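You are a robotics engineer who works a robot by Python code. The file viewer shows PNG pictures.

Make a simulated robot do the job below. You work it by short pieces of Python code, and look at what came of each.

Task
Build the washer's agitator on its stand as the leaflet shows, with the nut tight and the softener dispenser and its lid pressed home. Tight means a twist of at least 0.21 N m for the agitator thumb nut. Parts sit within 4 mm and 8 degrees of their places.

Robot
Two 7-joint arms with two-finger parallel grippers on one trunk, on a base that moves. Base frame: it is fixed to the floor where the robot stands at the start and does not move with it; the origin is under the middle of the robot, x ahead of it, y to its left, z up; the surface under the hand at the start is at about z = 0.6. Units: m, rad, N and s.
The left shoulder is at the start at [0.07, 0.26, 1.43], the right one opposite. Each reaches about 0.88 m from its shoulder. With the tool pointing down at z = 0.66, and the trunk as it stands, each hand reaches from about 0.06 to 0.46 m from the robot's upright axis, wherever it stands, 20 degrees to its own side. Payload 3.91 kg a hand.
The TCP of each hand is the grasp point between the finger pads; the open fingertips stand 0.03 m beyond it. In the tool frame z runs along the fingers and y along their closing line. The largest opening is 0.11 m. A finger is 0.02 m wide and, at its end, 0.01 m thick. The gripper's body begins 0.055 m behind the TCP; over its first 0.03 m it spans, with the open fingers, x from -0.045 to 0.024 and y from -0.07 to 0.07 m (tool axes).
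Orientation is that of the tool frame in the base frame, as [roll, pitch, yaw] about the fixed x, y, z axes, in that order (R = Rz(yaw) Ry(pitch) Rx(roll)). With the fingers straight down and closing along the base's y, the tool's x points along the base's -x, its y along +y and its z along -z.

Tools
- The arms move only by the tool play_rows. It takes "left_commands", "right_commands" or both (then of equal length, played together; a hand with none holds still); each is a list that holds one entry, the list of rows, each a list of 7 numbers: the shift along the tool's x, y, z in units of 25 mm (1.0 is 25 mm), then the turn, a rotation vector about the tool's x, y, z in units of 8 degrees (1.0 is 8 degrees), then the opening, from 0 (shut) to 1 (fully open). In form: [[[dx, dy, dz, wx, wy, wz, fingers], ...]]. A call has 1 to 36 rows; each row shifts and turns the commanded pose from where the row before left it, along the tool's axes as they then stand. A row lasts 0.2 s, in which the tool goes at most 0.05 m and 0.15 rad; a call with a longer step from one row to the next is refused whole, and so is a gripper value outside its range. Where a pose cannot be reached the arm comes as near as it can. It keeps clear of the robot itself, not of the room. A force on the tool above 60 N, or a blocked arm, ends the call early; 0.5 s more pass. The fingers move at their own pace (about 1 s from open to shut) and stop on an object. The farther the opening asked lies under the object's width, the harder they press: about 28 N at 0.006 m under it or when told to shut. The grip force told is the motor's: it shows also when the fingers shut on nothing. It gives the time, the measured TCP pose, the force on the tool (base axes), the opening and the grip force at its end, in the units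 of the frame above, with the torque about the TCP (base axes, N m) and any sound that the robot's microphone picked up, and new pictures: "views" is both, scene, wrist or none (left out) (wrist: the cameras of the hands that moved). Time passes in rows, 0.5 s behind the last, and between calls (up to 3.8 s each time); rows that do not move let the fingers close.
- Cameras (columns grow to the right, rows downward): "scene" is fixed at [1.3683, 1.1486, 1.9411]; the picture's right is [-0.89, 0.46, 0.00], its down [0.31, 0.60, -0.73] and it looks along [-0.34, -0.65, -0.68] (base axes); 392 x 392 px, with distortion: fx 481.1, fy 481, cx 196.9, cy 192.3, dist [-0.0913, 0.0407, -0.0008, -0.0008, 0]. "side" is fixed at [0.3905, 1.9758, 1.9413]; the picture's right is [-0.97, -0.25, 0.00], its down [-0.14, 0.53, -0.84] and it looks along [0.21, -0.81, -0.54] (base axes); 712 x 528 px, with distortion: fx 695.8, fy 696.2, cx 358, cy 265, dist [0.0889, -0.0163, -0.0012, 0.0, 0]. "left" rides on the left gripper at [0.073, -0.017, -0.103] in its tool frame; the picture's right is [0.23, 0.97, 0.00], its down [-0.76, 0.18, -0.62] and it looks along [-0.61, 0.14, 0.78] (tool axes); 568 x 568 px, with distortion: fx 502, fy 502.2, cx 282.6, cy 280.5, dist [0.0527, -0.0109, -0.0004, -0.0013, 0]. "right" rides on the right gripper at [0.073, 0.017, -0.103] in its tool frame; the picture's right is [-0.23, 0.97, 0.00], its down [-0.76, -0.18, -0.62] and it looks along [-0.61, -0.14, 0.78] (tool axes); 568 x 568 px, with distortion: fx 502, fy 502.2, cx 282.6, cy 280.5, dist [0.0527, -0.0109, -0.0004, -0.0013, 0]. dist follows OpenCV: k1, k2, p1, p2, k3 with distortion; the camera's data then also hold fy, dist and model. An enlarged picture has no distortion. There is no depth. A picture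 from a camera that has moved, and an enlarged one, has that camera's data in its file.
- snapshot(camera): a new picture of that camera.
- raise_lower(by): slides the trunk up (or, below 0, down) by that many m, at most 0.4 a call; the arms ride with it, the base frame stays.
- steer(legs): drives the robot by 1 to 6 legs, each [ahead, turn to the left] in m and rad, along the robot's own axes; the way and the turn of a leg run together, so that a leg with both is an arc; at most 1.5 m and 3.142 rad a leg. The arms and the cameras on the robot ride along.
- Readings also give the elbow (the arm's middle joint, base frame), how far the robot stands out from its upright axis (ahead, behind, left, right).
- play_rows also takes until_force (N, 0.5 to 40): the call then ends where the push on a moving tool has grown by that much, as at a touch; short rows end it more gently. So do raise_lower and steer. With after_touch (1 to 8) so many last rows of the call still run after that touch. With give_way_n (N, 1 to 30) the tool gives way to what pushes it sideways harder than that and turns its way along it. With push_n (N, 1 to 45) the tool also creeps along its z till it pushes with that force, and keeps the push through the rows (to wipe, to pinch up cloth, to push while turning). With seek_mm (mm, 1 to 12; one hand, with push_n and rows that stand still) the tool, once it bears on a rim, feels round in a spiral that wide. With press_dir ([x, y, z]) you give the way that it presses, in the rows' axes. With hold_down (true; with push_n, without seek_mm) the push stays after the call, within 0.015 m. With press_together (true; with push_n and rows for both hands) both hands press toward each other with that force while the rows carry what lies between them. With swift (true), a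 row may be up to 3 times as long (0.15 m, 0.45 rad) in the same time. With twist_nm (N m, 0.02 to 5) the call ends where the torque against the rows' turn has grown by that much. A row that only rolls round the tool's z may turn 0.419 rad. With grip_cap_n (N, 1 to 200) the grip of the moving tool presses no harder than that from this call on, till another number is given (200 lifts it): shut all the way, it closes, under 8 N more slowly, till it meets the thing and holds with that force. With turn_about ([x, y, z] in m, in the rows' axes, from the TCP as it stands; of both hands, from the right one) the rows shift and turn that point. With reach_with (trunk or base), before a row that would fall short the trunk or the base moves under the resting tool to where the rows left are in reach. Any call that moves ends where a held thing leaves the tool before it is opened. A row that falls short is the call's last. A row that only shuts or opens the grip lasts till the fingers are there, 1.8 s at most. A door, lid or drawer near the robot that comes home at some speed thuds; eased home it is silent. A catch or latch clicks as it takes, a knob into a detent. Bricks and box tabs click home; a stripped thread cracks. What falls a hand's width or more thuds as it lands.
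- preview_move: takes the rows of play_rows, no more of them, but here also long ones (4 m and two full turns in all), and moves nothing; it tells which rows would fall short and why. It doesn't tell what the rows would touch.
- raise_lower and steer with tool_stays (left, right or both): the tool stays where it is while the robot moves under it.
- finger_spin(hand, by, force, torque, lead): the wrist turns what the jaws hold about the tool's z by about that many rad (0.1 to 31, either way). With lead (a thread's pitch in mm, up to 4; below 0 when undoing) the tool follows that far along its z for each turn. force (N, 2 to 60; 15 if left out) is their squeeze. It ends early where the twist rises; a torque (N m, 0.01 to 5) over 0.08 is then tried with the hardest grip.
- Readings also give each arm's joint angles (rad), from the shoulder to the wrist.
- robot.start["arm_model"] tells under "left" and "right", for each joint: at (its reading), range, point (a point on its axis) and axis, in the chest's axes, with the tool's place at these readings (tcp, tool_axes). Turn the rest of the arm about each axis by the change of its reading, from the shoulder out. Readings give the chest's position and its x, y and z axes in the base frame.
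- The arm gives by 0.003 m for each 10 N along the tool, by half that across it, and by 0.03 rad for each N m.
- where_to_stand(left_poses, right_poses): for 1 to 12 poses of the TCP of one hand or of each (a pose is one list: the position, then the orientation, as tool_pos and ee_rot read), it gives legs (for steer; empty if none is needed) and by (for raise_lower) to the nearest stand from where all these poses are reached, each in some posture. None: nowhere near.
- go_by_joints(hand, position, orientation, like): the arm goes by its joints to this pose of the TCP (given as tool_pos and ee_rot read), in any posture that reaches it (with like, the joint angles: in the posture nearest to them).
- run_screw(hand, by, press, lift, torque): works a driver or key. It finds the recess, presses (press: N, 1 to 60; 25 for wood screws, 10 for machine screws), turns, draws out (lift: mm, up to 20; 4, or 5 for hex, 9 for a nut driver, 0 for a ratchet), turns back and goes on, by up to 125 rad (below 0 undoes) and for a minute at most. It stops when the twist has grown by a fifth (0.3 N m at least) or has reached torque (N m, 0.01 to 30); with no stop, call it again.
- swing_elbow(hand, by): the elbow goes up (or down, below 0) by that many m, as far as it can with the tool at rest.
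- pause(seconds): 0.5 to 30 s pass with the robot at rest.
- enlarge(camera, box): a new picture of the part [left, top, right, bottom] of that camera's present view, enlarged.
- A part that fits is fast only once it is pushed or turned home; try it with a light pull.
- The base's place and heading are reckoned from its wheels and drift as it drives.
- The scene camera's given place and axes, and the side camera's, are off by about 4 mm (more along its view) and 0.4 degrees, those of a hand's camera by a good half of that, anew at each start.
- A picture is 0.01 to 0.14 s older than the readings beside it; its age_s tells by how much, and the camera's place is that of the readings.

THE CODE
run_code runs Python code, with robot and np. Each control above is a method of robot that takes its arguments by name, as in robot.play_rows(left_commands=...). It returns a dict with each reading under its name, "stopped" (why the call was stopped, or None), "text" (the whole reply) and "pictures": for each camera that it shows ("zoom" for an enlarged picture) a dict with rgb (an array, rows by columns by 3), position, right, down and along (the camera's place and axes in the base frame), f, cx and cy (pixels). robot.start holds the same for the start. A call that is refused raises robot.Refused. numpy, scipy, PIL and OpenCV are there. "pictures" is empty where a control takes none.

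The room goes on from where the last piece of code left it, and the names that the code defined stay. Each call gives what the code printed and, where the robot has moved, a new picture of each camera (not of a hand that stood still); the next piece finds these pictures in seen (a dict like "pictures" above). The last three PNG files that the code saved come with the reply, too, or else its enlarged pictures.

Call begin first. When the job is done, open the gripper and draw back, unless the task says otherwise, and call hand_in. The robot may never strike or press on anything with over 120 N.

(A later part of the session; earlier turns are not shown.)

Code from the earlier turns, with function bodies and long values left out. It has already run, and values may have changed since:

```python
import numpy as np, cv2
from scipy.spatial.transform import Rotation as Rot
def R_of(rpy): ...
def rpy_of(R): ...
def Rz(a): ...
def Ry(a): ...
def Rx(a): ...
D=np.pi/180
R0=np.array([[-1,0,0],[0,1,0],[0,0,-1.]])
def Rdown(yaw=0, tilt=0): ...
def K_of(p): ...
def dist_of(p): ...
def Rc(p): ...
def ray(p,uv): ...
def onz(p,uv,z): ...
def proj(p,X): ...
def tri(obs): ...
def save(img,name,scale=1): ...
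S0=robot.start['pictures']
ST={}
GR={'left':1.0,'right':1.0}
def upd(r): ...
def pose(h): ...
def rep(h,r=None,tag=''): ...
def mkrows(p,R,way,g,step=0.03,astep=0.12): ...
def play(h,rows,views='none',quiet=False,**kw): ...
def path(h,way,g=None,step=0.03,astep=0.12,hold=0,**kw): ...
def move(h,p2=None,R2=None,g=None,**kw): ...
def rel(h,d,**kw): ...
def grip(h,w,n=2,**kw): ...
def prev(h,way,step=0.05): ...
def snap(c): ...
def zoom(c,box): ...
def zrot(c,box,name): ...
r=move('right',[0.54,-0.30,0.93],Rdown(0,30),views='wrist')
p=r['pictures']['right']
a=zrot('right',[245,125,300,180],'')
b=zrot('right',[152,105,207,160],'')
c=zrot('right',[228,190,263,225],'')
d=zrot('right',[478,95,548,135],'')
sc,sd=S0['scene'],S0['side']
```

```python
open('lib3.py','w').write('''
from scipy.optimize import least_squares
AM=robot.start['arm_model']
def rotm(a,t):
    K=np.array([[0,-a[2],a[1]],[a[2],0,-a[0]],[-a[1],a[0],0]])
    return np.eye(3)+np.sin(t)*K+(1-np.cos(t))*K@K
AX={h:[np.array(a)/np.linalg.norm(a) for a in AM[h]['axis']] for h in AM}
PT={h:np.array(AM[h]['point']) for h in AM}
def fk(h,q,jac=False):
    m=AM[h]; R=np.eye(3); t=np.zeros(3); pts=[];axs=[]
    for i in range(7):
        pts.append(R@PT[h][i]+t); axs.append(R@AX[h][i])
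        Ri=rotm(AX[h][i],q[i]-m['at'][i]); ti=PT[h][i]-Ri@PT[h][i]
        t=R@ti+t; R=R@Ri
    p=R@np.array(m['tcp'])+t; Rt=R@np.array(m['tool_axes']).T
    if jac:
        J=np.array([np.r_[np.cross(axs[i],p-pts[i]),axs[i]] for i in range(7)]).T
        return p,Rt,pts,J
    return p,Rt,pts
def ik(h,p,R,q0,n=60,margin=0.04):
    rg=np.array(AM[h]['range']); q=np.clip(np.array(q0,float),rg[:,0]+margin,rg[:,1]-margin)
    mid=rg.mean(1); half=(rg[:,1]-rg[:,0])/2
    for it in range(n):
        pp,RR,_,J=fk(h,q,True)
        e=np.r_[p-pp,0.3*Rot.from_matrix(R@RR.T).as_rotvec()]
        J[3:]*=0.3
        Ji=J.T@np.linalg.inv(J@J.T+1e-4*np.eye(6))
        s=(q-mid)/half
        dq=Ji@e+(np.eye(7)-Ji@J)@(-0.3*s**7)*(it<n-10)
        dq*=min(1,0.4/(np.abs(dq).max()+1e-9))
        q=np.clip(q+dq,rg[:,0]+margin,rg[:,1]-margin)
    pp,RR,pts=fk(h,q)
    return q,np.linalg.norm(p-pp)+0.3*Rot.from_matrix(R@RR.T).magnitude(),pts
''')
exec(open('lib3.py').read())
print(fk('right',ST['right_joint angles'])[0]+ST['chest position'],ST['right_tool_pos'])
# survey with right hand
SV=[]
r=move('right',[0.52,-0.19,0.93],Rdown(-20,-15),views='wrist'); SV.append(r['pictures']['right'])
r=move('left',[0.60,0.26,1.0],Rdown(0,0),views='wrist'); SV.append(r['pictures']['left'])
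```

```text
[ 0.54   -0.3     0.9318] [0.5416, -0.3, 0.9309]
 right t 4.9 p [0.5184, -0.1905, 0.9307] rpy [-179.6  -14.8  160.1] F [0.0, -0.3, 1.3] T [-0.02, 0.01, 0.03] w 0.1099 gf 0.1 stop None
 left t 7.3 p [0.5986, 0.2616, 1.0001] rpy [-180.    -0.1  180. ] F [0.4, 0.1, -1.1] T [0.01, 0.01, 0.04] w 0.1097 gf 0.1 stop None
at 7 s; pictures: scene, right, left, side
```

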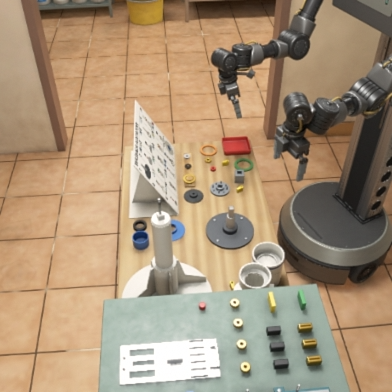

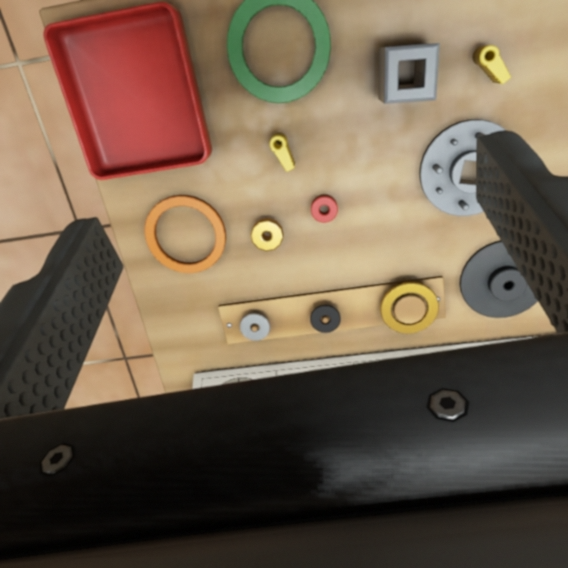

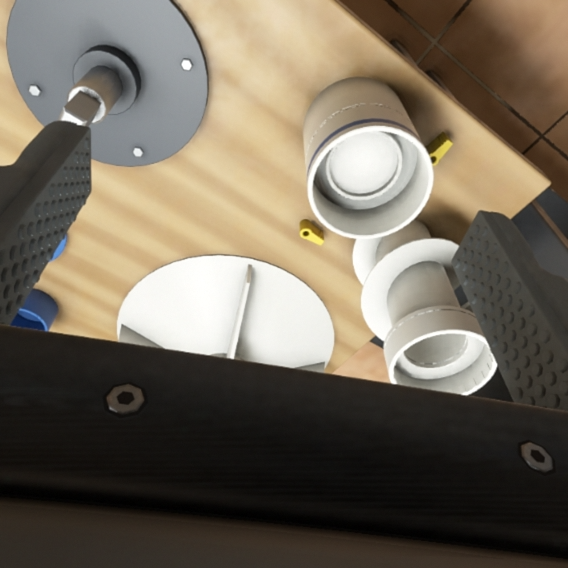

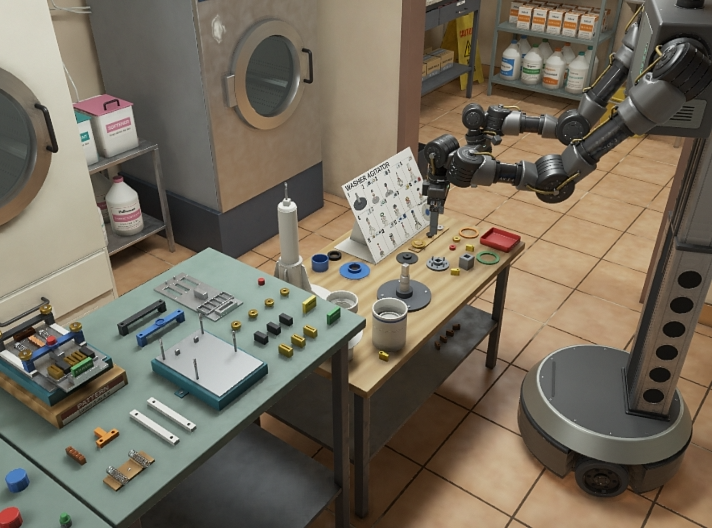

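```python
pr,pl=SV
th=-23.0*D; Tt=Rz(th)
def uv(X): return np.round(Tt.T@X,3)
print('table z by bolt',tri([(pl,(186,65)),(S0['left'],(242.5,230))]),tri([(pr,(323.5,209)),(S0['right'],(300,102))]))
P={}
for n,p,px,z in [('green',pr,(279,46),.61),('cube',pr,(411,74),.645),('dog1',pr,(278,141),.625),('dog2',pr,(489,55),.625),('red',pr,(323.5,209),.615),('nut',pr,(267,236),.615),('orange',pr,(185,234),.61),('steelw',pr,(255,327),.62),('rubberw',pr,(325,319),.62),('brassw',pr,(410,308),.62),('cover',pr,(508,285),.62),('cam',pr,(474,172),.625),('dog3',pl,(434,159),.625),('dog4',pl,(306,233),.625),('disp',pl,(370,180),.725),('auger',pl,(441,362),.816),('shaft',pl,(82,108),.734),('seal',sc,(139.5,226),.615),('cup',sc,(140.5,238),.64),('lid',sd,(354.5,267),.62)]:
    P[n]=onz(p,px,z); print(n,P[n],uv(P[n]))
for px in [(551,184),(335,2)]: print('edge',uv(onz(pl,px,0.6)))
print('skirt',[uv(onz(pl,px,0.603)) for px in [(117,325),(224,255),(334,335)]])
print(uv(np.array([1.0359,0.2949,1.066])))
print('leaflet',[uv(onz(S0['right'],px,0.6)) for px in [(111,233),(508,288)]], uv(np.array([0.8183,-0.4506,0.888])))
```

```text
table z by bolt (array([0.6764, 0.1898, 0.6167]), [0.0002, 0.0002]) (array([ 0.5878, -0.217 ,  0.6284]), [0.0019, 0.0019])
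green [ 0.4629 -0.1837  0.61  ] [0.498 0.012 0.61 ]
cube [ 0.5318 -0.111   0.645 ] [0.533 0.106 0.645]
dog1 [ 0.5214 -0.2212  0.625 ] [0.566 0.    0.625]
dog2 [ 0.5537 -0.0553  0.625 ] [0.531 0.165 0.625]
red [ 0.5926 -0.2201  0.615 ] [0.632 0.029 0.615]
nut [ 0.5875 -0.2767  0.615 ] [ 0.649 -0.025  0.615]
orange [ 0.5474 -0.3422  0.61  ] [ 0.638 -0.101  0.61 ]
steelw [ 0.6586 -0.3371  0.62  ] [ 0.738 -0.053  0.62 ]
rubberw [ 0.6858 -0.2739  0.62  ] [0.738 0.016 0.62 ]
brassw [ 0.7162 -0.1995  0.62  ] [0.737 0.096 0.62 ]
cover [ 0.7395 -0.1145  0.62  ] [0.726 0.184 0.62 ]
cam [ 0.6278 -0.0989  0.625 ] [0.617 0.154 0.625]
dog3 [0.7071 0.4453 0.625 ] [0.477 0.686 0.625]
dog4 [0.8224 0.3415 0.625 ] [0.624 0.636 0.625]
disp [0.6981 0.3596 0.725 ] [0.502 0.604 0.725]
auger [0.8022 0.4451 0.816 ] [0.565 0.723 0.816]
shaft [0.6878 0.1326 0.734 ] [0.581 0.391 0.734]
seal [ 0.9903 -0.0518  0.615 ] [0.932 0.339 0.615]
cup [1.017  0.0274 0.64  ] [0.925 0.423 0.64 ]
lid [0.9118 0.0094 0.62  ] [0.836 0.365 0.62 ]
edge [0.428 0.825 0.6  ]
edge [0.431 0.52  0.6  ]
skirt [array([0.903, 0.529, 0.603]), array([0.719, 0.584, 0.603]), array([0.745, 0.78 , 0.603])]
[0.838 0.676 1.066]
leaflet [array([ 0.795, -0.128,  0.6  ]), array([0.793, 0.296, 0.6  ])] [ 0.929 -0.095  0.888]
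at 7 s; pictures: none, as the robot has not moved
```

```python
import time
rng=np.random.default_rng(0)
def feas(h,base,X,R,zs,tries=3):
    bu,bv,bh=base; out=[]
    for zc in zs:
        p=Rz(-bh*D)@(np.array(X)-[bu,bv,zc]); RR=Rz(-bh*D)@R
        best=9
        for t in range(tries):
            q0=np.array(AM[h]['at'])+(rng.normal(size=7)*0.7 if t else 0)
            q,e,_=ik(h,p,RR,q0,n=40); best=min(best,e)
            if e<0.002: break
        out.append('o' if best<0.002 else '.')
    return ''.join(out)
zs=[0.9,1.0,1.1,1.2,1.3,1.43]
t0=time.time()
for base in [(0.125,0.36,0),(0.125,0.42,-35)]:
    print(base)
    for n,h,X,R in [('steel','right',(0.738,-0.053,0.65),Rdown(0)),('orange','right',(0.638,-0.10,0.64),Rdown(0)),('cover','right',(0.726,0.184,0.65),Rdown(0)),('seal','left',(0.932,0.339,0.64),Rdown(-30)),('seal25','left',(0.932,0.339,0.64),Rdown(-15,25)),('lid','left',(0.836,0.365,0.65),Rdown(-15,0)),('agi','left',(0.838,0.676,0.92),Rdown(0,90)),('agi2','left',(0.581,0.391,1.05),Rdown(-45,90)),('top','right',(0.581,0.391,1.12),Rdown(30)),('topL','left',(0.581,0.391,1.12),Rdown(-30)),('topaug','left',(0.581,0.391,1.35),Rdown(-30)),('dog3','left',(0.477,0.686,0.65),Rdown(0))]:
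        print(' ',n,feas(h,base,X,R,zs))
print(time.time()-t0)
```

```text
(0.125, 0.36, 0)
  steel ..oo..
  orange ..ooo.
  cover ..oo..
  seal ......
  seal25 ......
  lid ......
  agi oooooo
  agi2 ....oo
  top ...o..
  topL ......
  topaug ......
  dog3 ..oooo
(0.125, 0.42, -35)
  steel ......
  orange oo....
  cover ......
  seal oo....
  seal25 oooo..
  lid ..oo..
  agi oooooo
  agi2 .....o
  top ......
  topL ......
  topaug ......
  dog3 ..oooo
10.540095567703247
at 7 s; pictures: none, as the robot has not moved
```

```python
def ik2(h,p,R,q0,margin=0.03):
    rg=np.array(AM[h]['range']); lo=rg[:,0]+margin; hi=rg[:,1]-margin
    def f(q):
        pp,RR,_=fk(h,q); return np.r_[pp-p,0.3*Rot.from_matrix(RR@R.T).as_rotvec()]
    def j(q):
        J=fk(h,q,True)[3]; J[3:]*=0.3; return J
    s=least_squares(f,np.clip(q0,lo+1e-3,hi-1e-3),jac=j,bounds=(lo,hi),max_nfev=40)
    return s.x,np.linalg.norm(s.fun)
seeds=[np.array(AM['right']['at']),np.array([1.0,0,0,0.8,0,-1.9,0]),np.array([1.3,1.2,-0.3,1.5,-1.2,-0.3,0]),np.array([1.3,1.2,0.3,1.5,1.2,-0.3,0]),np.array([0.2,1.4,-1.5,1.7,1.2,0,0]),np.array([0.2,1.4,1.5,1.7,-1.2,0,0])]
def best_ik(h,p,R):
    b=(None,9)
    for s in seeds:
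        q,e=ik2(h,np.array(p),R,s)
        if e<b[1]: b=(q,e)
        if e<1e-3: break
    return b
t0=time.time()
for y in (-0.26,0.0):
    print('y',y,'x=',np.arange(0.35,0.81,0.05))
    for z in (1.05,1.12,1.2,1.28,1.36):
        s=''
        for x in np.arange(0.35,0.81,0.05):
            q,e=best_ik('right',[x,y,z-1.43],Rdown(0)); s+=' . ' if e>1e-3 else (' o ' if abs(q[4])<0.7 else ' S ')
        print(z,s)
print(time.time()-t0)
```

```text
y -0.26 x= [0.35 0.4  0.45 0.5  0.55 0.6  0.65 0.7  0.75 0.8 ]
1.05  .  S  S  S  S  S  o  o  .  . 
1.12  .  .  S  S  S  S  S  o  o  . 
1.2  .  .  .  S  S  S  S  S  o  . 
1.28  .  .  .  S  S  S  S  S  o  . 
1.36  .  .  S  S  S  S  S  .  o  . 
y 0.0 x= [0.35 0.4  0.45 0.5  0.55 0.6  0.65 0.7  0.75 0.8 ]
1.05  .  .  .  S  S  S  o  .  .  . 
1.12  .  .  .  .  S  S  o  .  .  . 
1.2  .  .  .  .  S  S  S  o  .  . 
1.28  .  .  .  .  S  S  S  o  .  . 
1.36  .  .  .  .  S  .  .  .  .  . 
23.94486713409424
at 7 s; pictures: none, as the robot has not moved
```

```python
open('lib4.py','w').write('''
TH=-23.0*D; TW=Rz(TH)   # table frame -> base frame
def pose(h): return TW.T@np.array(ST[h+'_tool_pos'],float),TW.T@R_of(ST[h+'_ee_rot'])
def force(h): return TW.T@np.array(ST[h+'_ft_force'],float)
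def torque(h): return TW.T@np.array(ST[h+'_torque'],float)
def tobase(p,R): return [float(x) for x in TW@np.array(p,float)],[float(x) for x in rpy_of(TW@R)]
def cv_(p,h=None):
    q=dict(p)
    for k in('position','right','down','along'): q[k]=TW.T@np.array(p[k],float)
    if h in('left','right'):
        q['hand']=h; q['tp'],q['tR']=pose(h); q['nom']={k:q[k] for k in('position','right','down','along')}
        q['q']=list(ST[h+'_joint angles']); q['w']=ST[h+'_grip_width']
        recal(q)
    return q
CAL={'left':np.zeros(6),'right':np.zeros(6)}
def recal(q,c=None):
    c=CAL[q['hand']] if c is None else c
    dR=Rot.from_rotvec(q['tR']@c[3:6]).as_matrix()
    q['position']=q['nom']['position']+q['tR']@c[:3]
    for k in('right','down','along'): q[k]=dR@q['nom'][k]
    return q
def snap(c):
    r=robot.snapshot(camera=c); upd(r); return cv_(r['pictures'][c],c)
def zoom(c,box):
    r=robot.enlarge(camera=c,box=[int(round(b)) for b in box]); upd(r); return cv_(r['pictures']['zoom'],c)
def ypt(R):
    # yaw, tilt, side of Rdown
    e=Rot.from_matrix(R@R0.T).as_euler('ZYX')/D
    return np.array([e[0],-e[1],e[2]])
def basepose():
    x,y,a=ST['robot x, y, heading']; p=TW.T@np.array([x,y,0]); return np.array([p[0],p[1],(a-TH)/D])
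def rep(h,r=None,tag=''):
    p,R=pose(h)
    print(tag,h,'t',ST['time_s'],'p',np.round(p,4),'ypt',np.round(ypt(R),1),'F',np.round(force(h),1),'T',np.round(torque(h),2),'w',ST[h+'_grip_width'],'gf',ST[h+'_finger_force'],'zc',ST['chest position'][2],'stop',ST.get('stopped'))
    if r is not None:
        for l in r['text'].split('\\n'):
            k=l.split(':')[0]
            if (k not in KNOWN and 'joints allow' not in l) : print('   >',l)
KNOWN=set(robot.start.keys())
def trunk(z,**kw):
    while abs(z-ST['chest position'][2])>0.008:
        by=float(np.clip(z-ST['chest position'][2],-0.4,0.4))
        r=upd(robot.raise_lower(by=by,**kw))
        if r['stopped']: print('trunk stopped',r['stopped']); break
        if abs(by)<0.39: break
    print('trunk',ST['chest position'][2])
def drive(legs,**kw):
    r=upd(robot.steer(legs=[[float(a),float(b*D)] for a,b in legs],**kw)); print('base',basepose(),r['stopped']); return r
def gj(h,p,R,like=None):
    a,b=tobase(p,R); kw={} if like is None else {'like':[float(x) for x in like]}
    r=upd(robot.go_by_joints(hand=h,position=a,orientation=b,**kw)); rep(h,r); return r
def wait(s=0.5): return upd(robot.pause(seconds=s))
def body(p,h=None):
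    b=basepose(); return Rz(b[2]*D)@np.array(p,float)+[b[0],b[1],0]
''')
exec(open('lib4.py').read())
print(basepose())
r=move('left',body([0.52,0.24,1.0]),Rdown(23,10))
r=move('right',body([0.52,-0.24,1.0]),Rdown(23,10))
r=drive([[0,50.4],[0.438,0]])
rep('left',r)
```

```text
[ 0.0008  0.0013 22.8281]
 left t 8.4 p [0.4362 0.4629 1.0011] ypt [23.   2.5 -0.1] F [ 0.3  0.7 -0.5] T [0.01 0.   0.  ] w 0.1097 gf 0.1 zc 1.4293 stop None
   > left hand out of reach, approached as far as the arm can: row 1 (row 1: the arm would meet the robot's body; short by 0.009 m and 0.017 rad)
 right t 10.1 p [ 0.5686 -0.0068  0.9806] ypt [17.7  3.1  1.3] F [ 0.3 -0.2  0.5] T [ 0.01 -0.02 -0.03] w 0.1099 gf 0.1 zc 1.43 stop None
   > right hand out of reach, approached as far as the arm can: row 4 (row 4: the arm would meet the robot's body; short by 0.005 m and 0.035 rad)
base [ 0.1207  0.4197 73.7068] None
 left t 15.2 p [0.0377 1.0502 1.0022] ypt [73.6  2.5 -0.1] F [ 0.2 -0.4  0. ] T [0.03 0.   0.  ] w 0.1097 gf 0.0 zc 1.4305 stop None
at 15 s; pictures: scene, right, left, side
```

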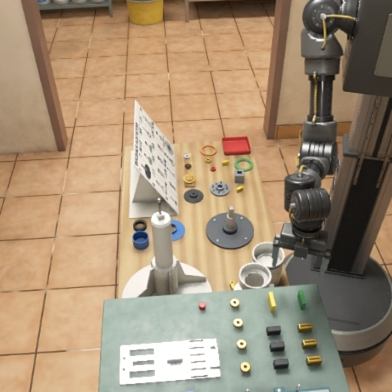

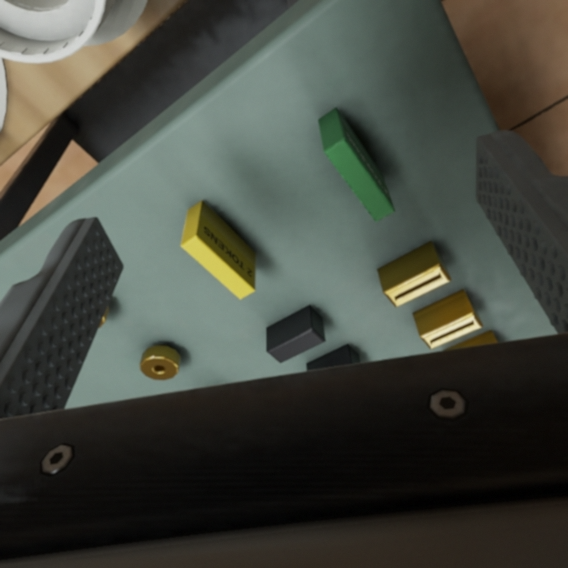

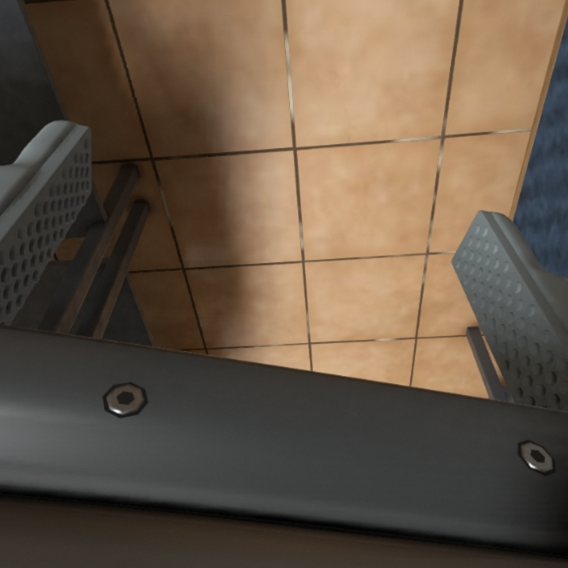

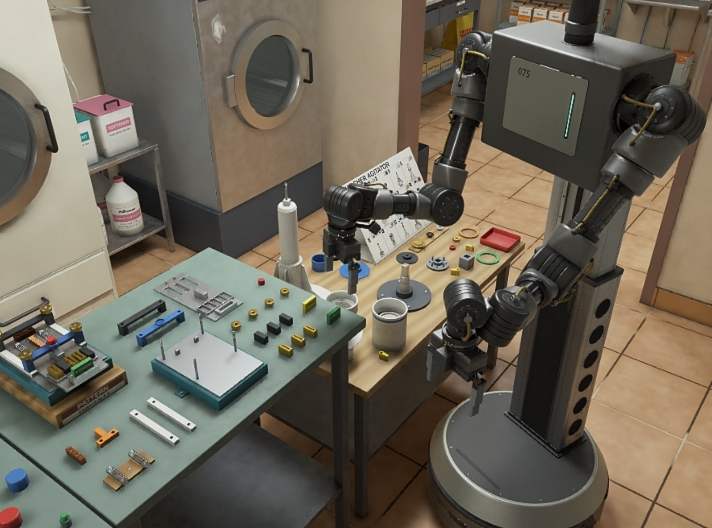

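```python
open('lib5.py','w').write('''
class Short(Exception): pass
def play(h,rows,views='none',quiet=False,ok=False,**kw):
    r=None
    for i in range(0,len(rows),36):
        r=upd(robot.play_rows(**{h+'_commands':[rows[i:i+36]]},views=views,**kw))
        GR[h]=rows[i:i+36][-1][6]
        short='out of reach' in r['text']
        if r['stopped'] or short: break
    if not quiet or r['stopped'] or short: rep(h,r)
    if short and not ok: raise Short('fell short')
    if r['stopped'] and not ok and not any(k in kw for k in('until_force','seek_mm','twist_nm')): raise Short(r['stopped'])
    return r
''')
exec(open('lib5.py').read())
b=basepose()
r=move('left',body([0.52,0.20,0.98]),Rdown(b[2],0))
print(np.linalg.norm(pose('left')[0][:2]-b[:2]),np.linalg.norm(pose('right')[0][:2]-b[:2]))
r=drive([[0,-100]])
rep('left',r);rep('right')
```

```text
left t 15.6 p [0.0389 1.0503 1.0021] ypt [73.7  2.3 -0.1] F [ 0.3  0.2 -0.1] T [0.04 0.02 0.02] w 0.1097 gf 0.1 zc 1.4312 stop None
   > left hand out of reach, approached as far as the arm can: row 1 (row 1: the arm would meet the robot's body; short by 0.029 m and 0.017 rad)
Traceback (most recent call last):
  File "code13", line 18, in <module>
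    r=move('left',body([0.52,0.20,0.98]),Rdown(b[2],0))
Short: fell short
at 16 s; pictures: scene, side
```

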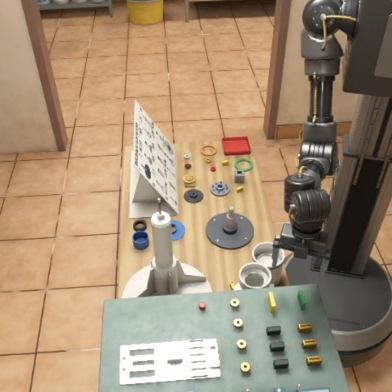

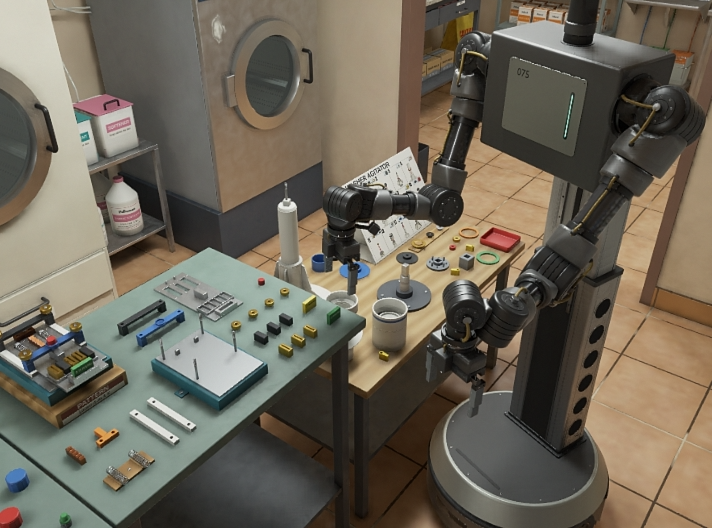

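```python
print(ST['left_joint angles'],ST['right_joint angles'],ST['left_elbow'],ST['stands out'])
b=basepose()
for p,t in [([0.52,0.20,0.98],0),([0.52,0.26,1.0],25),([0.56,0.26,0.96],0),([0.52,0.26,1.0],45)]:
    print('---',p,t); prev('left',[(body(p),Rdown(b[2],t))])
z=zoom('side',[400,240,560,420])
```

```text
[0.571, -0.133, 0.408, 1.347, -0.946, -1.955, 0.611] [0.33, -0.15, 0.209, 1.641, -0.557, -1.932, 0.456] [0.293, 0.7116, 1.1301] [0.63, 0.284, 0.357, 0.325]
--- [0.52, 0.2, 0.98] 0
left hand would fall short: row 1 (row 1: the arm would meet the robot's body; short by 0.086 m and 0.035 rad; another posture of the arm reaches the last pose; with reach_with the robot looks for a place from which the rows are in reach)
--- [0.52, 0.26, 1.0] 25
every row is in reach
--- [0.56, 0.26, 0.96] 0
every row is in reach
--- [0.52, 0.26, 1.0] 45
every row is in reach
at 16 s; pictures: scene, side, 047_zoom.png
```

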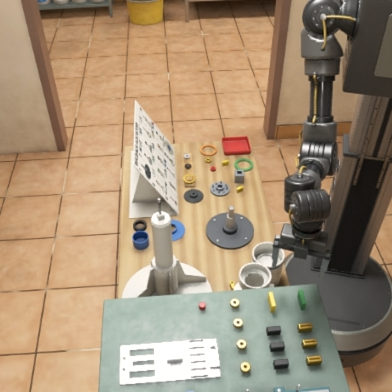

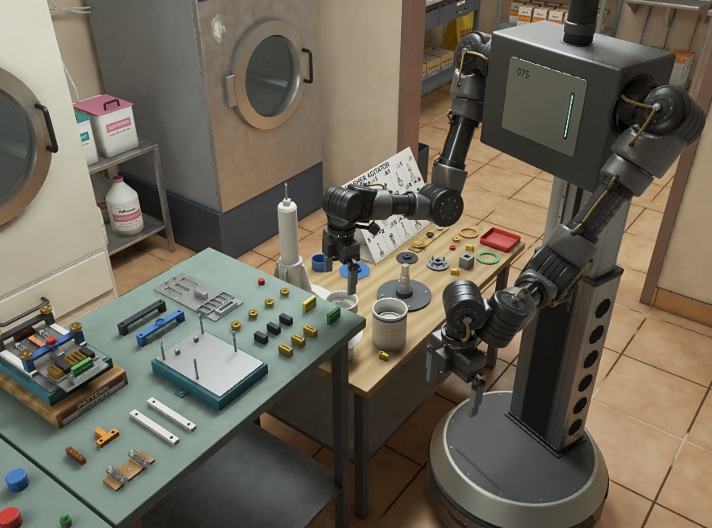

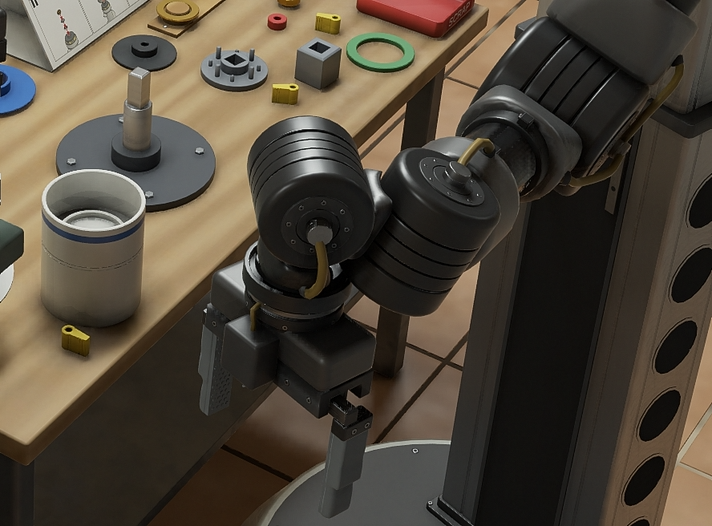

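```python
b=basepose()
r=move('left',body([0.52,0.25,1.0]),Rdown(b[2],25))
print(np.linalg.norm(pose('left')[0][:2]-b[:2]),np.linalg.norm(pose('right')[0][:2]-b[:2]))
r=drive([[0,-103]])
rep('left',r);rep('right');print(ST['left_joint angles'],ST['right_joint angles'])
```

```text
left t 16.7 p [0.0309 1.0124 1.0026] ypt [73.6 16.8  0.1] F [0.2 0.8 0. ] T [-0.04 -0.02 -0.01] w 0.1097 gf 0.2 zc 1.4302 stop None
   > left hand out of reach, approached as far as the arm can: row 3 (row 3: the arm would meet the robot's body; short by 0.007 m and 0.035 rad)
Traceback (most recent call last):
  File "code15", line 3, in <module>
    r=move('left',body([0.52,0.25,1.0]),Rdown(b[2],25))
Short: fell short
at 17 s; pictures: scene, left, side
```

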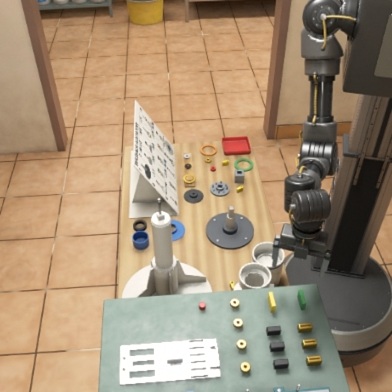

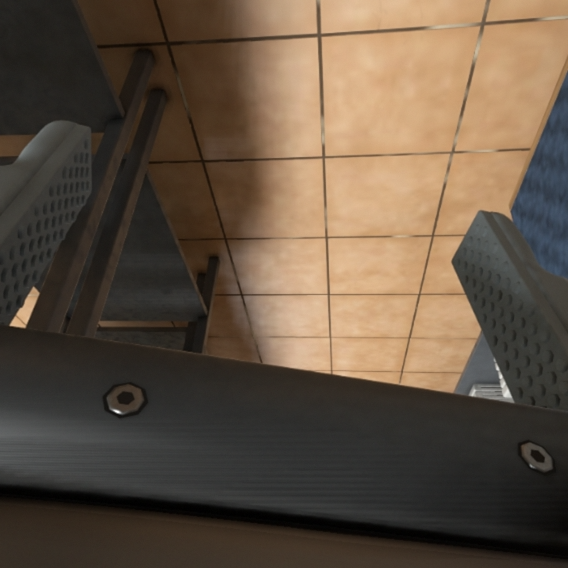

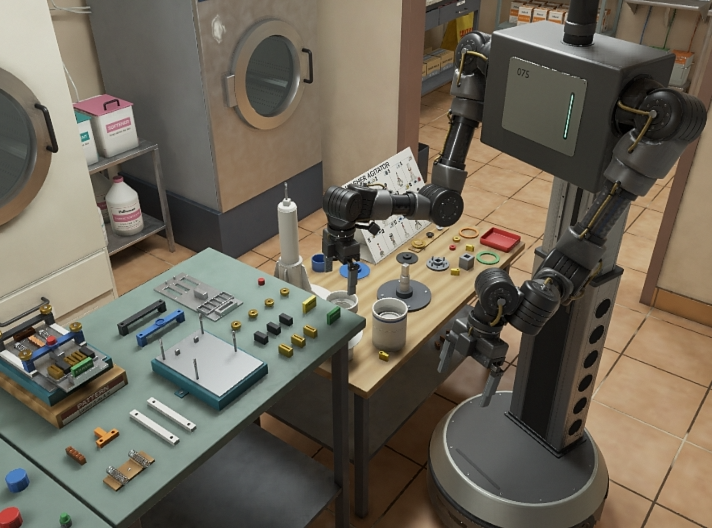

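```python
print(ST['left_joint angles'])
b=basepose()
r=gj('left',body([0.52,0.26,1.0]),Rdown(b[2],30),like=[0.0,0.0,0,1.9,0,-1.4,0])
print(ST['left_joint angles'])
print(np.linalg.norm(pose('left')[0][:2]-b[:2]),np.linalg.norm(pose('right')[0][:2]-b[:2]))
if np.linalg.norm(pose('left')[0][:2]-b[:2])<0.6 and pose('left')[0][2]>0.98:
    r=drive([[0,-103]])
rep('left',r);rep('right');print(ST['left_joint angles'],ST['right_joint angles'])
```

```text
[0.356, -0.19, 0.419, 1.712, -1.042, -1.803, 0.613]
 left t 18.6 p [0.0165 0.9908 1.0002] ypt [73.7 30.1  0.3] F [-0.1  0.6 -0.3] T [-0.03 -0.01  0.03] w 0.1097 gf 0.1 zc 1.4301 stop None
[0.084, 0.0, 0.04, 1.946, -0.185, -1.503, 0.147]
0.5805073642943729 0.5685319076357984
base [  0.1207   0.4215 -31.8894] None
 left t 23.4 p [0.6994 0.3691 1.0001] ypt [-31.8  30.1   0.3] F [ 0.2 -0.6  0.6] T [ 0.04 -0.01  0.03] w 0.1097 gf 0.2 zc 1.4301 stop None
 right t 23.4 p [ 0.4428 -0.0471  0.9814] ypt [-37.    3.3   0.8] F [ 0.2  0.3 -0.2] T [ 0.02 -0.01 -0.01] w 0.1099 gf 0.0 zc 1.4301 stop None
[0.086, 0.002, 0.038, 1.944, -0.183, -1.506, 0.15] [0.33, -0.152, 0.209, 1.642, -0.555, -1.934, 0.454]
at 23 s; pictures: scene, right, left, side
```

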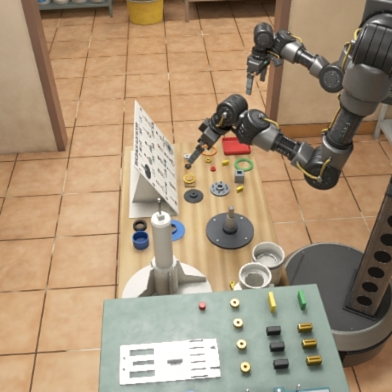

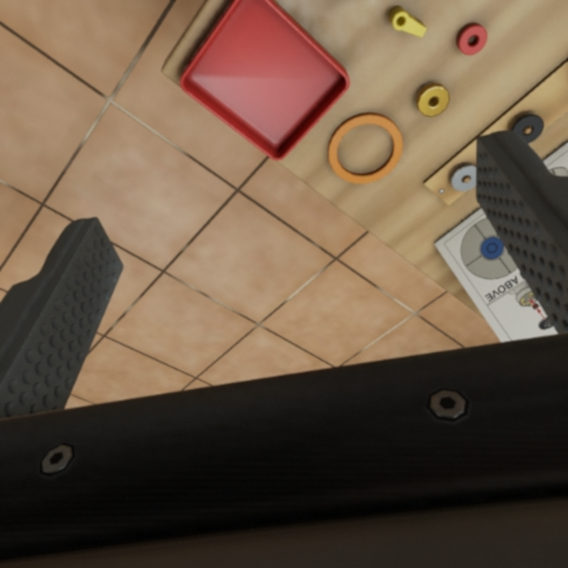

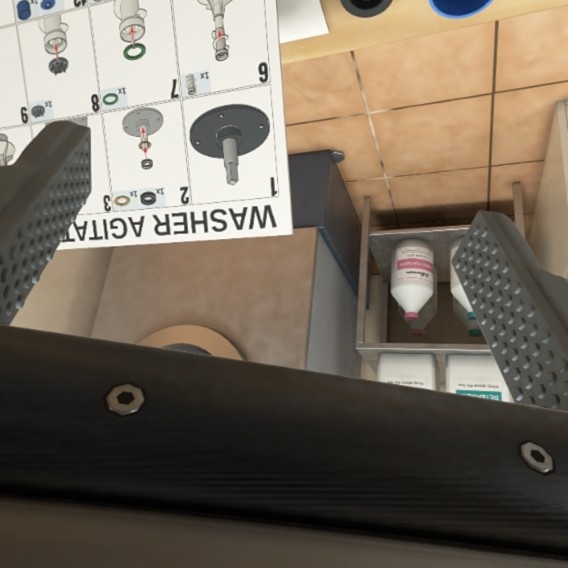

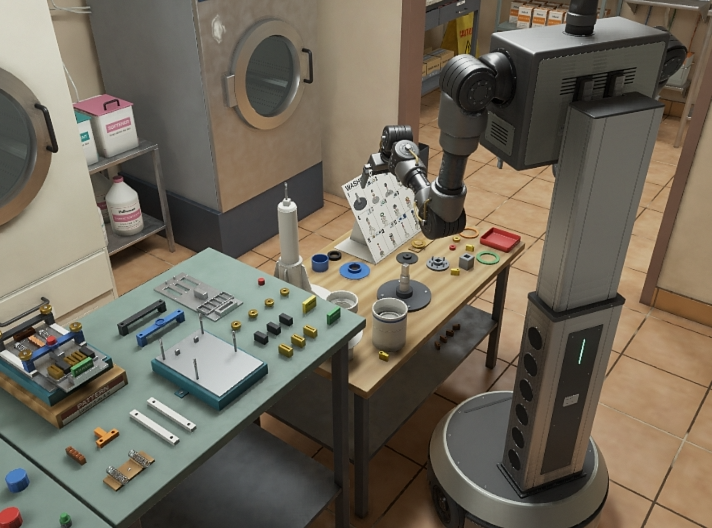

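```python
open('lib6.py','w').write('''
def chest(zc=None):
    c=TW.T@np.array(ST['chest position']); A=TW.T@np.array(ST['chest axes']).T
    if zc is not None: c[2]=zc
    return c,A
def sd_box(P,lo,hi):
    d=np.maximum(np.array(lo)-P,P-np.array(hi)); return np.linalg.norm(np.maximum(d,0),axis=1)+np.minimum(d.max(1),0)
def sd_cyl(P,c,r,z0,z1):
    d=np.c_[np.linalg.norm(P[:,:2]-c,axis=1)-r,np.maximum(z0-P[:,2],P[:,2]-z1)]; return np.linalg.norm(np.maximum(d,0),axis=1)+np.minimum(d.max(1),0)
def sd_leaf(P):
    n=np.array([-0.9,0.435]); d=np.c_[(P[:,[0,2]]-[0.794,0.61])@n,P[:,2]-0.89,P[:,0]-1.0,-0.13-P[:,1],P[:,1]-0.30]
    return np.linalg.norm(np.maximum(d,0),axis=1)+np.minimum(d.max(1),0)
OB={'table':('b',[0.43,-0.18,0.2],[1.0,0.83,0.61]),'green':('b',[0.42,0.846,0.2],[1.0,2,0.92]),'leaf':('l',),
 'agi':('c',[0.838,0.676],0.033,0.6,1.01),'agis':('c',[0.838,0.676],0.01,0.6,1.07),'agi2':('c',[0.838,0.676],0.14,0.6,0.70),'agi3':('c',[0.838,0.676],0.065,0.6,0.82),
 'auger':('c',[0.565,0.723],0.065,0.6,0.82),'disp':('c',[0.502,0.604],0.052,0.6,0.73),'shaft':('c',[0.581,0.391],0.016,0.6,0.735)}
def spheres(h,q,zc=None):
    c,A=chest(zc); p,R,pts=fk(h,q); W=lambda x:c+A@x
    sh,el,w5,w6,w7=W(pts[1]),W(pts[3]),W(pts[4]),W(pts[5]),W(pts[6]); p=W(p);R=A@R
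    S=[]
    for t in(0.4,0.6,0.8): S.append((*(sh+(el-sh)*t),0.06))
    S.append((*el,0.07))
    for t in(0.3,0.55,0.78): S.append((*(el+(w5-el)*t),0.05))
    S+=[(*w5,0.06),(*w6,0.058),(*w7,0.05)]
    for y in(-0.052,0,0.052):
        for x in(-0.027,0.006): S.append((*(p+R@[x,y,-0.073]),0.02))
    for y in(-0.03,0.03): S.append((*(p+R@[-0.01,y,-0.1]),0.035))
    S.append((*(p+R@[0.073,-0.017 if h=='left' else 0.017,-0.11]),0.027))
    return np.array(S)
def clear(h,q,zc=None,skip=()):
    S=spheres(h,q,zc); P=S[:,:3]; best=(9,'',0)
    for k,o in OB.items():
        if k in skip: continue
        d=(sd_box(P,o[1],o[2]) if o[0]=='b' else sd_cyl(P,*o[1:]) if o[0]=='c' else sd_leaf(P))-S[:,3]
        if d.min()<best[0]: best=(round(float(d.min()),3),k,int(d.argmin()))
    return best
def limits(h):
    rg=np.array(AM[h]['range']).copy(); rg[5]=[-1.93,1.93]; return rg
def qcost(h,q):
    rg=limits(h); m=np.minimum(q-rg[:,0],rg[:,1]-q)
    wr=max(0,abs(q[5])-1.5)*abs(q[4])
    return float(np.sum(np.exp(-m/0.15)))+0.15*q[4]**2+2*wr+0.02*q[6]**2
def plan(h,p,R,zc=None,qs=None,wq=0.0,verbose=True,skip=()):
    c,A=chest(zc); pc=A.T@(np.array(p,float)-c); Rc_=A.T@R
    rg=limits(h); lo=rg[:,0]+0.02; hi=rg[:,1]-0.02; qn=np.array(ST[h+'_joint angles']); sols=[]
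    s=1 if h=='left' else -1
    for q5 in (qs if qs is not None else(-1.3,-1.0,-0.65,-0.3,0,0.3,0.65,1.0,1.3)):
        for seed in([0.5,0.1,0,1.3,q5,-1.6,0],[0.5,1.0,-1.1*np.sign(q5),1.4,q5,-0.8,0]):
            def f(q):
                pp,RR,_=fk(h,q); return np.r_[pp-pc,0.3*Rot.from_matrix(RR@Rc_.T).as_rotvec(),0.003*(q[4]-q5)]
            def j(q):
                J=fk(h,q,True)[3]; J[3:]*=0.3; return np.vstack([J,0.003*np.eye(7)[4]])
            sd_=np.clip(seed,lo+1e-3,hi-1e-3)
            Rs=fk(h,sd_)[1]; M=Rs.T@Rc_; a=np.arctan2(M[1,0]-M[0,1],M[0,0]+M[1,1])
            sd_[6]=np.clip(-s*a,lo[6]+0.01,hi[6]-0.01)
            r=least_squares(f,sd_,jac=j,bounds=(lo,hi),max_nfev=35)
            if np.linalg.norm(r.fun[:6])<7e-4:
                q=r.x; cl=clear(h,q,zc,skip)
                sols.append((qcost(h,q)+wq*np.sum((q-qn)**2)+30*max(0,0.02-cl[0]),q,cl))
    if not sols:
        if verbose: print('no solution',zc)
        return None
    sols.sort(key=lambda x:x[0]); b=sols[0]
    if verbose: print('plan',h,'zc',zc,'cost %.2f'%b[0],np.round(b[1],2),b[2])
    return b
def goto(h,p,R,q=None,wq=0.03,minc=0.01,skip=()):
    if q is None:
        b=plan(h,p,R,wq=wq,skip=skip)
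        if b is None: raise Short('no ik')
        q=b[1]
    qn=np.array(ST[h+'_joint angles'])
    cl=min(clear(h,qn+(q-qn)*t,skip=skip) for t in np.linspace(0.05,1,20))
    if cl[0]<minc: raise Short('path clearance %s'%(cl,))
    return gj(h,p,R,like=q)
''')
exec(open('lib6.py').read())
print('wall',TW.T@onz(sc,(273,140),0.0),TW.T@onz(sc,(350,135),0.0))
b=basepose()
print(clear('left',ST['left_joint angles']),clear('right',ST['right_joint angles']))
t0=time.time()
r=goto('right',body([0.36,-0.42,1.02]),Rdown(b[2]-20,40)); print(time.time()-t0)
for zc in (1.0,1.1,1.2,1.3): plan('left',[0.58,0.39,0.80],Rdown(-30,0),zc)
```

```text
wall [ 0.1006 -0.9668  0.    ] [-0.4433 -0.9864  0.    ]
(0.226, 'auger', 3) (0.424, 'table', 11)
plan right zc None cost 0.44 [-0.47  0.83 -0.05  2.32 -0.31 -1.19  1.33] (0.49, 'table', 15)
 right t 26.2 p [ 0.2041 -0.1268  1.0212] ypt [-52.   39.9   0.2] F [ 0.1  0.2 -0.1] T [ 0.04  0.02 -0.01] w 0.1099 gf 0.0 zc 1.4305 stop None
3.0684962272644043
no solution 1.0
no solution 1.1
no solution 1.2
plan left zc 1.3 cost 0.80 [ 1.17  0.54 -1.86  1.81 -1.15 -0.45  2.82] (0.118, 'shaft', 13)
at 26 s; pictures: scene, right, side
```

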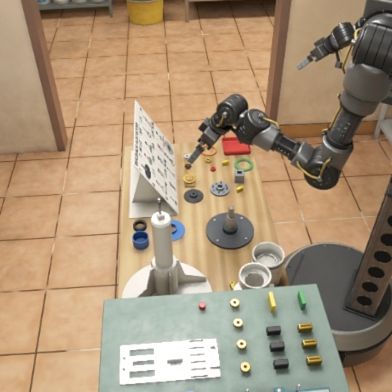

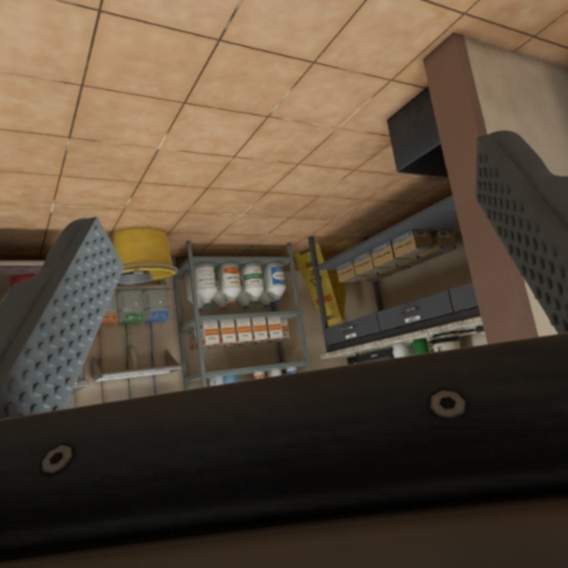

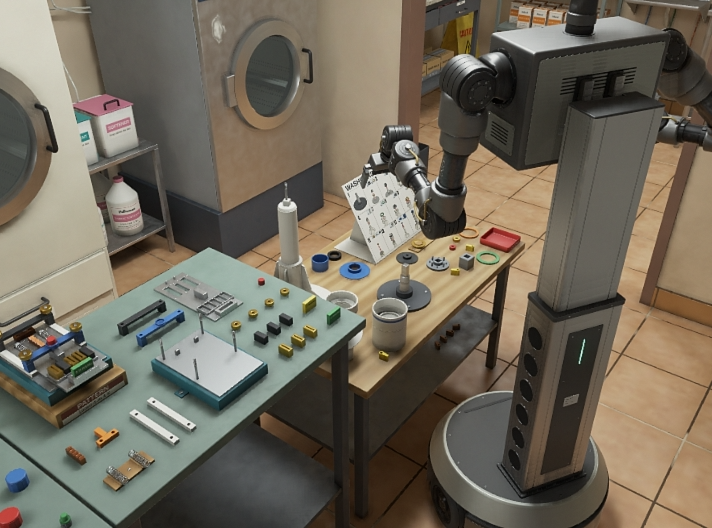

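```python
open('lib7.py','w').write('''
CAMP={'left':np.array([0.073,-0.017,-0.103]),'right':np.array([0.073,0.017,-0.103])}
CAMR={'left':np.array([[0.227,0.974,0],[-0.762,0.177,-0.623],[-0.607,0.142,0.782]]).T,'right':np.array([[-0.227,0.974,0],[-0.762,-0.177,-0.623],[-0.607,-0.142,0.782]]).T}
def lookp(h,X,R,d,px=(283,175)):
    v=np.array([(px[0]-282.6)/502,(px[1]-280.5)/502,1]); v/=np.linalg.norm(v)
    return np.array(X,float)-R@(CAMP[h]+CAMR[h]@v*d)
def zat(c,X,rad,base=None):
    """enlarged picture round the point X, rad metres wide each way"""
    base=snap(c) if base is None else base
    uv_=proj(base,np.array(X,float)); dd=(np.array(X)-base['position'])@base['along']
    s=base['f']*rad/dd; H,W_=base['rgb'].shape[:2]
    s=min(max(s,12),min(H,W_)/2-1); sx=s*W_/H
    u=np.clip(uv_[0],sx,W_-sx); v=np.clip(uv_[1],s,H-s)
    return zoom(c,[u-sx,v-s,u+sx,v+s])
def tile(ps,name,n=2,size=None):
    ims=[(p['rgb'] if isinstance(p,dict) else p) for p in ps]
    H,W_=ims[0].shape[:2] if size is None else (size,size)
    ims=[cv2.resize(np.ascontiguousarray(i),(W_,H),interpolation=cv2.INTER_AREA) if i.shape[:2]!=(H,W_) else i for i in ims]
    while len(ims)%n: ims.append(np.zeros_like(ims[0]))
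    save(np.vstack([np.hstack(ims[i:i+n]) for i in range(0,len(ims),n)]),name)
''')
exec(open('lib7.py').read())
Xs=np.array([0.581,0.391,0.66])
views=[(-30,0,0.30),(-75,0,0.30),(-125,-5,0.30),(15,0,0.30),(70,0,0.30),(-30,-22,0.28),(-30,20,0.36)]
for y,t,d in views:
    R=Rdown(y,t); p=lookp('left',Xs,R,d); print(y,t,p); plan('left',p,R,1.43)
```

```text
-30 0 [0.5237 0.4079 0.825 ]
plan left zc 1.43 cost 0.14 [-0.14  0.03 -0.21  1.7  -0.   -1.55  0.24] (0.144, 'shaft', 12)
-75 0 [0.5524 0.4435 0.825 ]
plan left zc 1.43 cost 0.16 [-0.14  0.01 -0.05  1.7  -0.   -1.55 -0.71] (0.144, 'shaft', 12)
-125 -5 [0.5945 0.4347 0.8295]
plan left zc 1.43 cost 0.17 [-0.03  0.09 -0.16  1.61 -0.   -1.57 -1.47] (0.145, 'shaft', 12)
15 0 [0.5285 0.3624 0.825 ]
plan left zc 1.43 cost 0.17 [-0.04  0.01 -0.3   1.6  -0.   -1.56  1.12] (0.144, 'shaft', 12)
70 0 [0.5743 0.3316 0.825 ]
plan left zc 1.43 cost 0.24 [ 0.09 -0.03 -0.26  1.44 -0.   -1.54  2.04] (0.144, 'shaft', 12)
-30 -22 [0.5831 0.376  0.8149]
plan left zc 1.43 cost 0.51 [ 0.24 -0.06 -0.07  1.17 -0.   -1.79  0.12] (0.125, 'shaft', 12)
-30 20 [0.4375 0.4505 0.8366]
plan left zc 1.43 cost 0.11 [ 0.44  0.67 -1.86  1.96  0.3  -1.29  1.54] (0.164, 'disp', 15)
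at 26 s; pictures: none, as the robot has not moved
```

```python
CV=[]
for i,(y,t,d) in enumerate(views):
    R=Rdown(y,t); p=lookp('left',Xs,R,d)
    if i==0: goto('left',p,R)
    else: move('left',p,R)
    wait(0.6)
    a=snap('left'); z=zat('left',[0.581,0.391,0.65],0.105,a); CV.append((a,z)); rep('left'); print(ST['left_joint angles'])
tile([z for a,z in CV[:4]],'a.png'); tile([z for a,z in CV[4:]]+[CV[0][0]],'b.png')
```

```text
plan left zc None cost 0.15 [-0.14  0.03 -0.21  1.7  -0.   -1.55  0.24] (0.144, 'shaft', 12)
 left t 27.5 p [0.5239 0.4076 0.8247] ypt [-30.1   0.1   0. ] F [-0.  -0.7 -0.8] T [-0.02  0.04 -0.01] w 0.1097 gf 0.0 zc 1.432 stop None
 left t 28.1 p [0.523  0.4079 0.8256] ypt [-30.1   0.1   0. ] F [-0.5 -0.5 -0.3] T [ 0.01  0.01 -0.03] w 0.1097 gf 0.1 zc 1.432 stop None
[-0.141, 0.028, -0.18, 1.698, -0.105, -1.55, 0.318]
 left t 30.5 p [0.5528 0.4446 0.8243] ypt [-74.8  -0.    0.1] F [ 0.2 -0.5 -0.4] T [0.02 0.01 0.01] w 0.1097 gf 0.0 zc 1.432 stop None
 left t 31.1 p [0.5528 0.4445 0.8243] ypt [-74.8  -0.    0.1] F [ 0.3 -0.2  0.3] T [0.03 0.02 0.01] w 0.1097 gf 0.0 zc 1.432 stop None
[-0.124, 0.002, 0.073, 1.676, -0.515, -1.55, -0.312]
 left t 33.2 p [0.5949 0.4323 0.8304] ypt [-125.1   -4.6   -0.2] F [ 0.1 -0.6  0.2] T [0.   0.02 0.01] w 0.1097 gf 0.1 zc 1.432 stop None
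 left t 33.8 p [0.5948 0.4324 0.8306] ypt [-125.    -4.8   -0.1] F [-0.5 -0.1 -0.3] T [ 0.01  0.01 -0.03] w 0.1097 gf 0.0 zc 1.432 stop None
[0.021, 0.084, 0.012, 1.552, -0.787, -1.567, -0.853]
 left t 38.4 p [0.5272 0.3637 0.824 ] ypt [14.8  0.3  0. ] F [0.2 0.2 0.3] T [ 0.01 -0.02  0.02] w 0.1097 gf 0.1 zc 1.4308 stop None
 left t 39.0 p [0.5273 0.3639 0.824 ] ypt [14.7  0.3  0.1] F [ 0.   0.2 -0.6] T [-0.01 -0.01  0.  ] w 0.1097 gf 0.0 zc 1.4308 stop None
[-0.037, 0.012, -0.393, 1.588, 0.401, -1.548, 0.801]
 left t 41.2 p [0.5764 0.3313 0.8257] ypt [70.1 -0.1  0.4] F [-0.   0.3  0.1] T [-0.02 -0.02  0.  ] w 0.1097 gf 0.2 zc 1.4303 stop None
 left t 41.8 p [0.5763 0.3317 0.8258] ypt [69.8  0.   0.3] F [0.3 0.5 0.2] T [ 0.02  0.03 -0.03] w 0.1097 gf 0.0 zc 1.4303 stop None
[0.138, -0.105, -0.34, 1.356, 0.815, -1.504, 1.312]
 left t 45.3 p [0.5823 0.3777 0.8149] ypt [-29.8 -21.6  -0.3] F [ 0.8 -0.5  0. ] T [-0.04  0.02 -0.01] w 0.1097 gf 0.1 zc 1.4319 stop None
 left t 45.9 p [0.5821 0.3776 0.8147] ypt [-29.8 -21.7  -0.3] F [ 0.1 -0.3 -0.1] T [0. 0. 0.] w 0.1097 gf 0.1 zc 1.4319 stop None
[0.232, -0.066, -0.044, 1.173, -0.059, -1.785, 0.162]
 left t 48.0 p [0.4372 0.4481 0.8368] ypt [-29.8  20.   -0.1] F [-0.3  0.5  0.8] T [0.03 0.03 0.01] w 0.1097 gf 0.1 zc 1.431 stop None
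 left t 48.6 p [0.4376 0.448  0.8367] ypt [-29.8  19.8  -0.1] F [ 1.1 -0.1 -0.3] T [-0.02  0.    0.  ] w 0.1097 gf 0.0 zc 1.431 stop None
[-0.195, 0.501, -1.054, 1.937, 0.702, -1.175, 0.478]
at 49 s; pictures: scene, left, side, a.png, b.png
```

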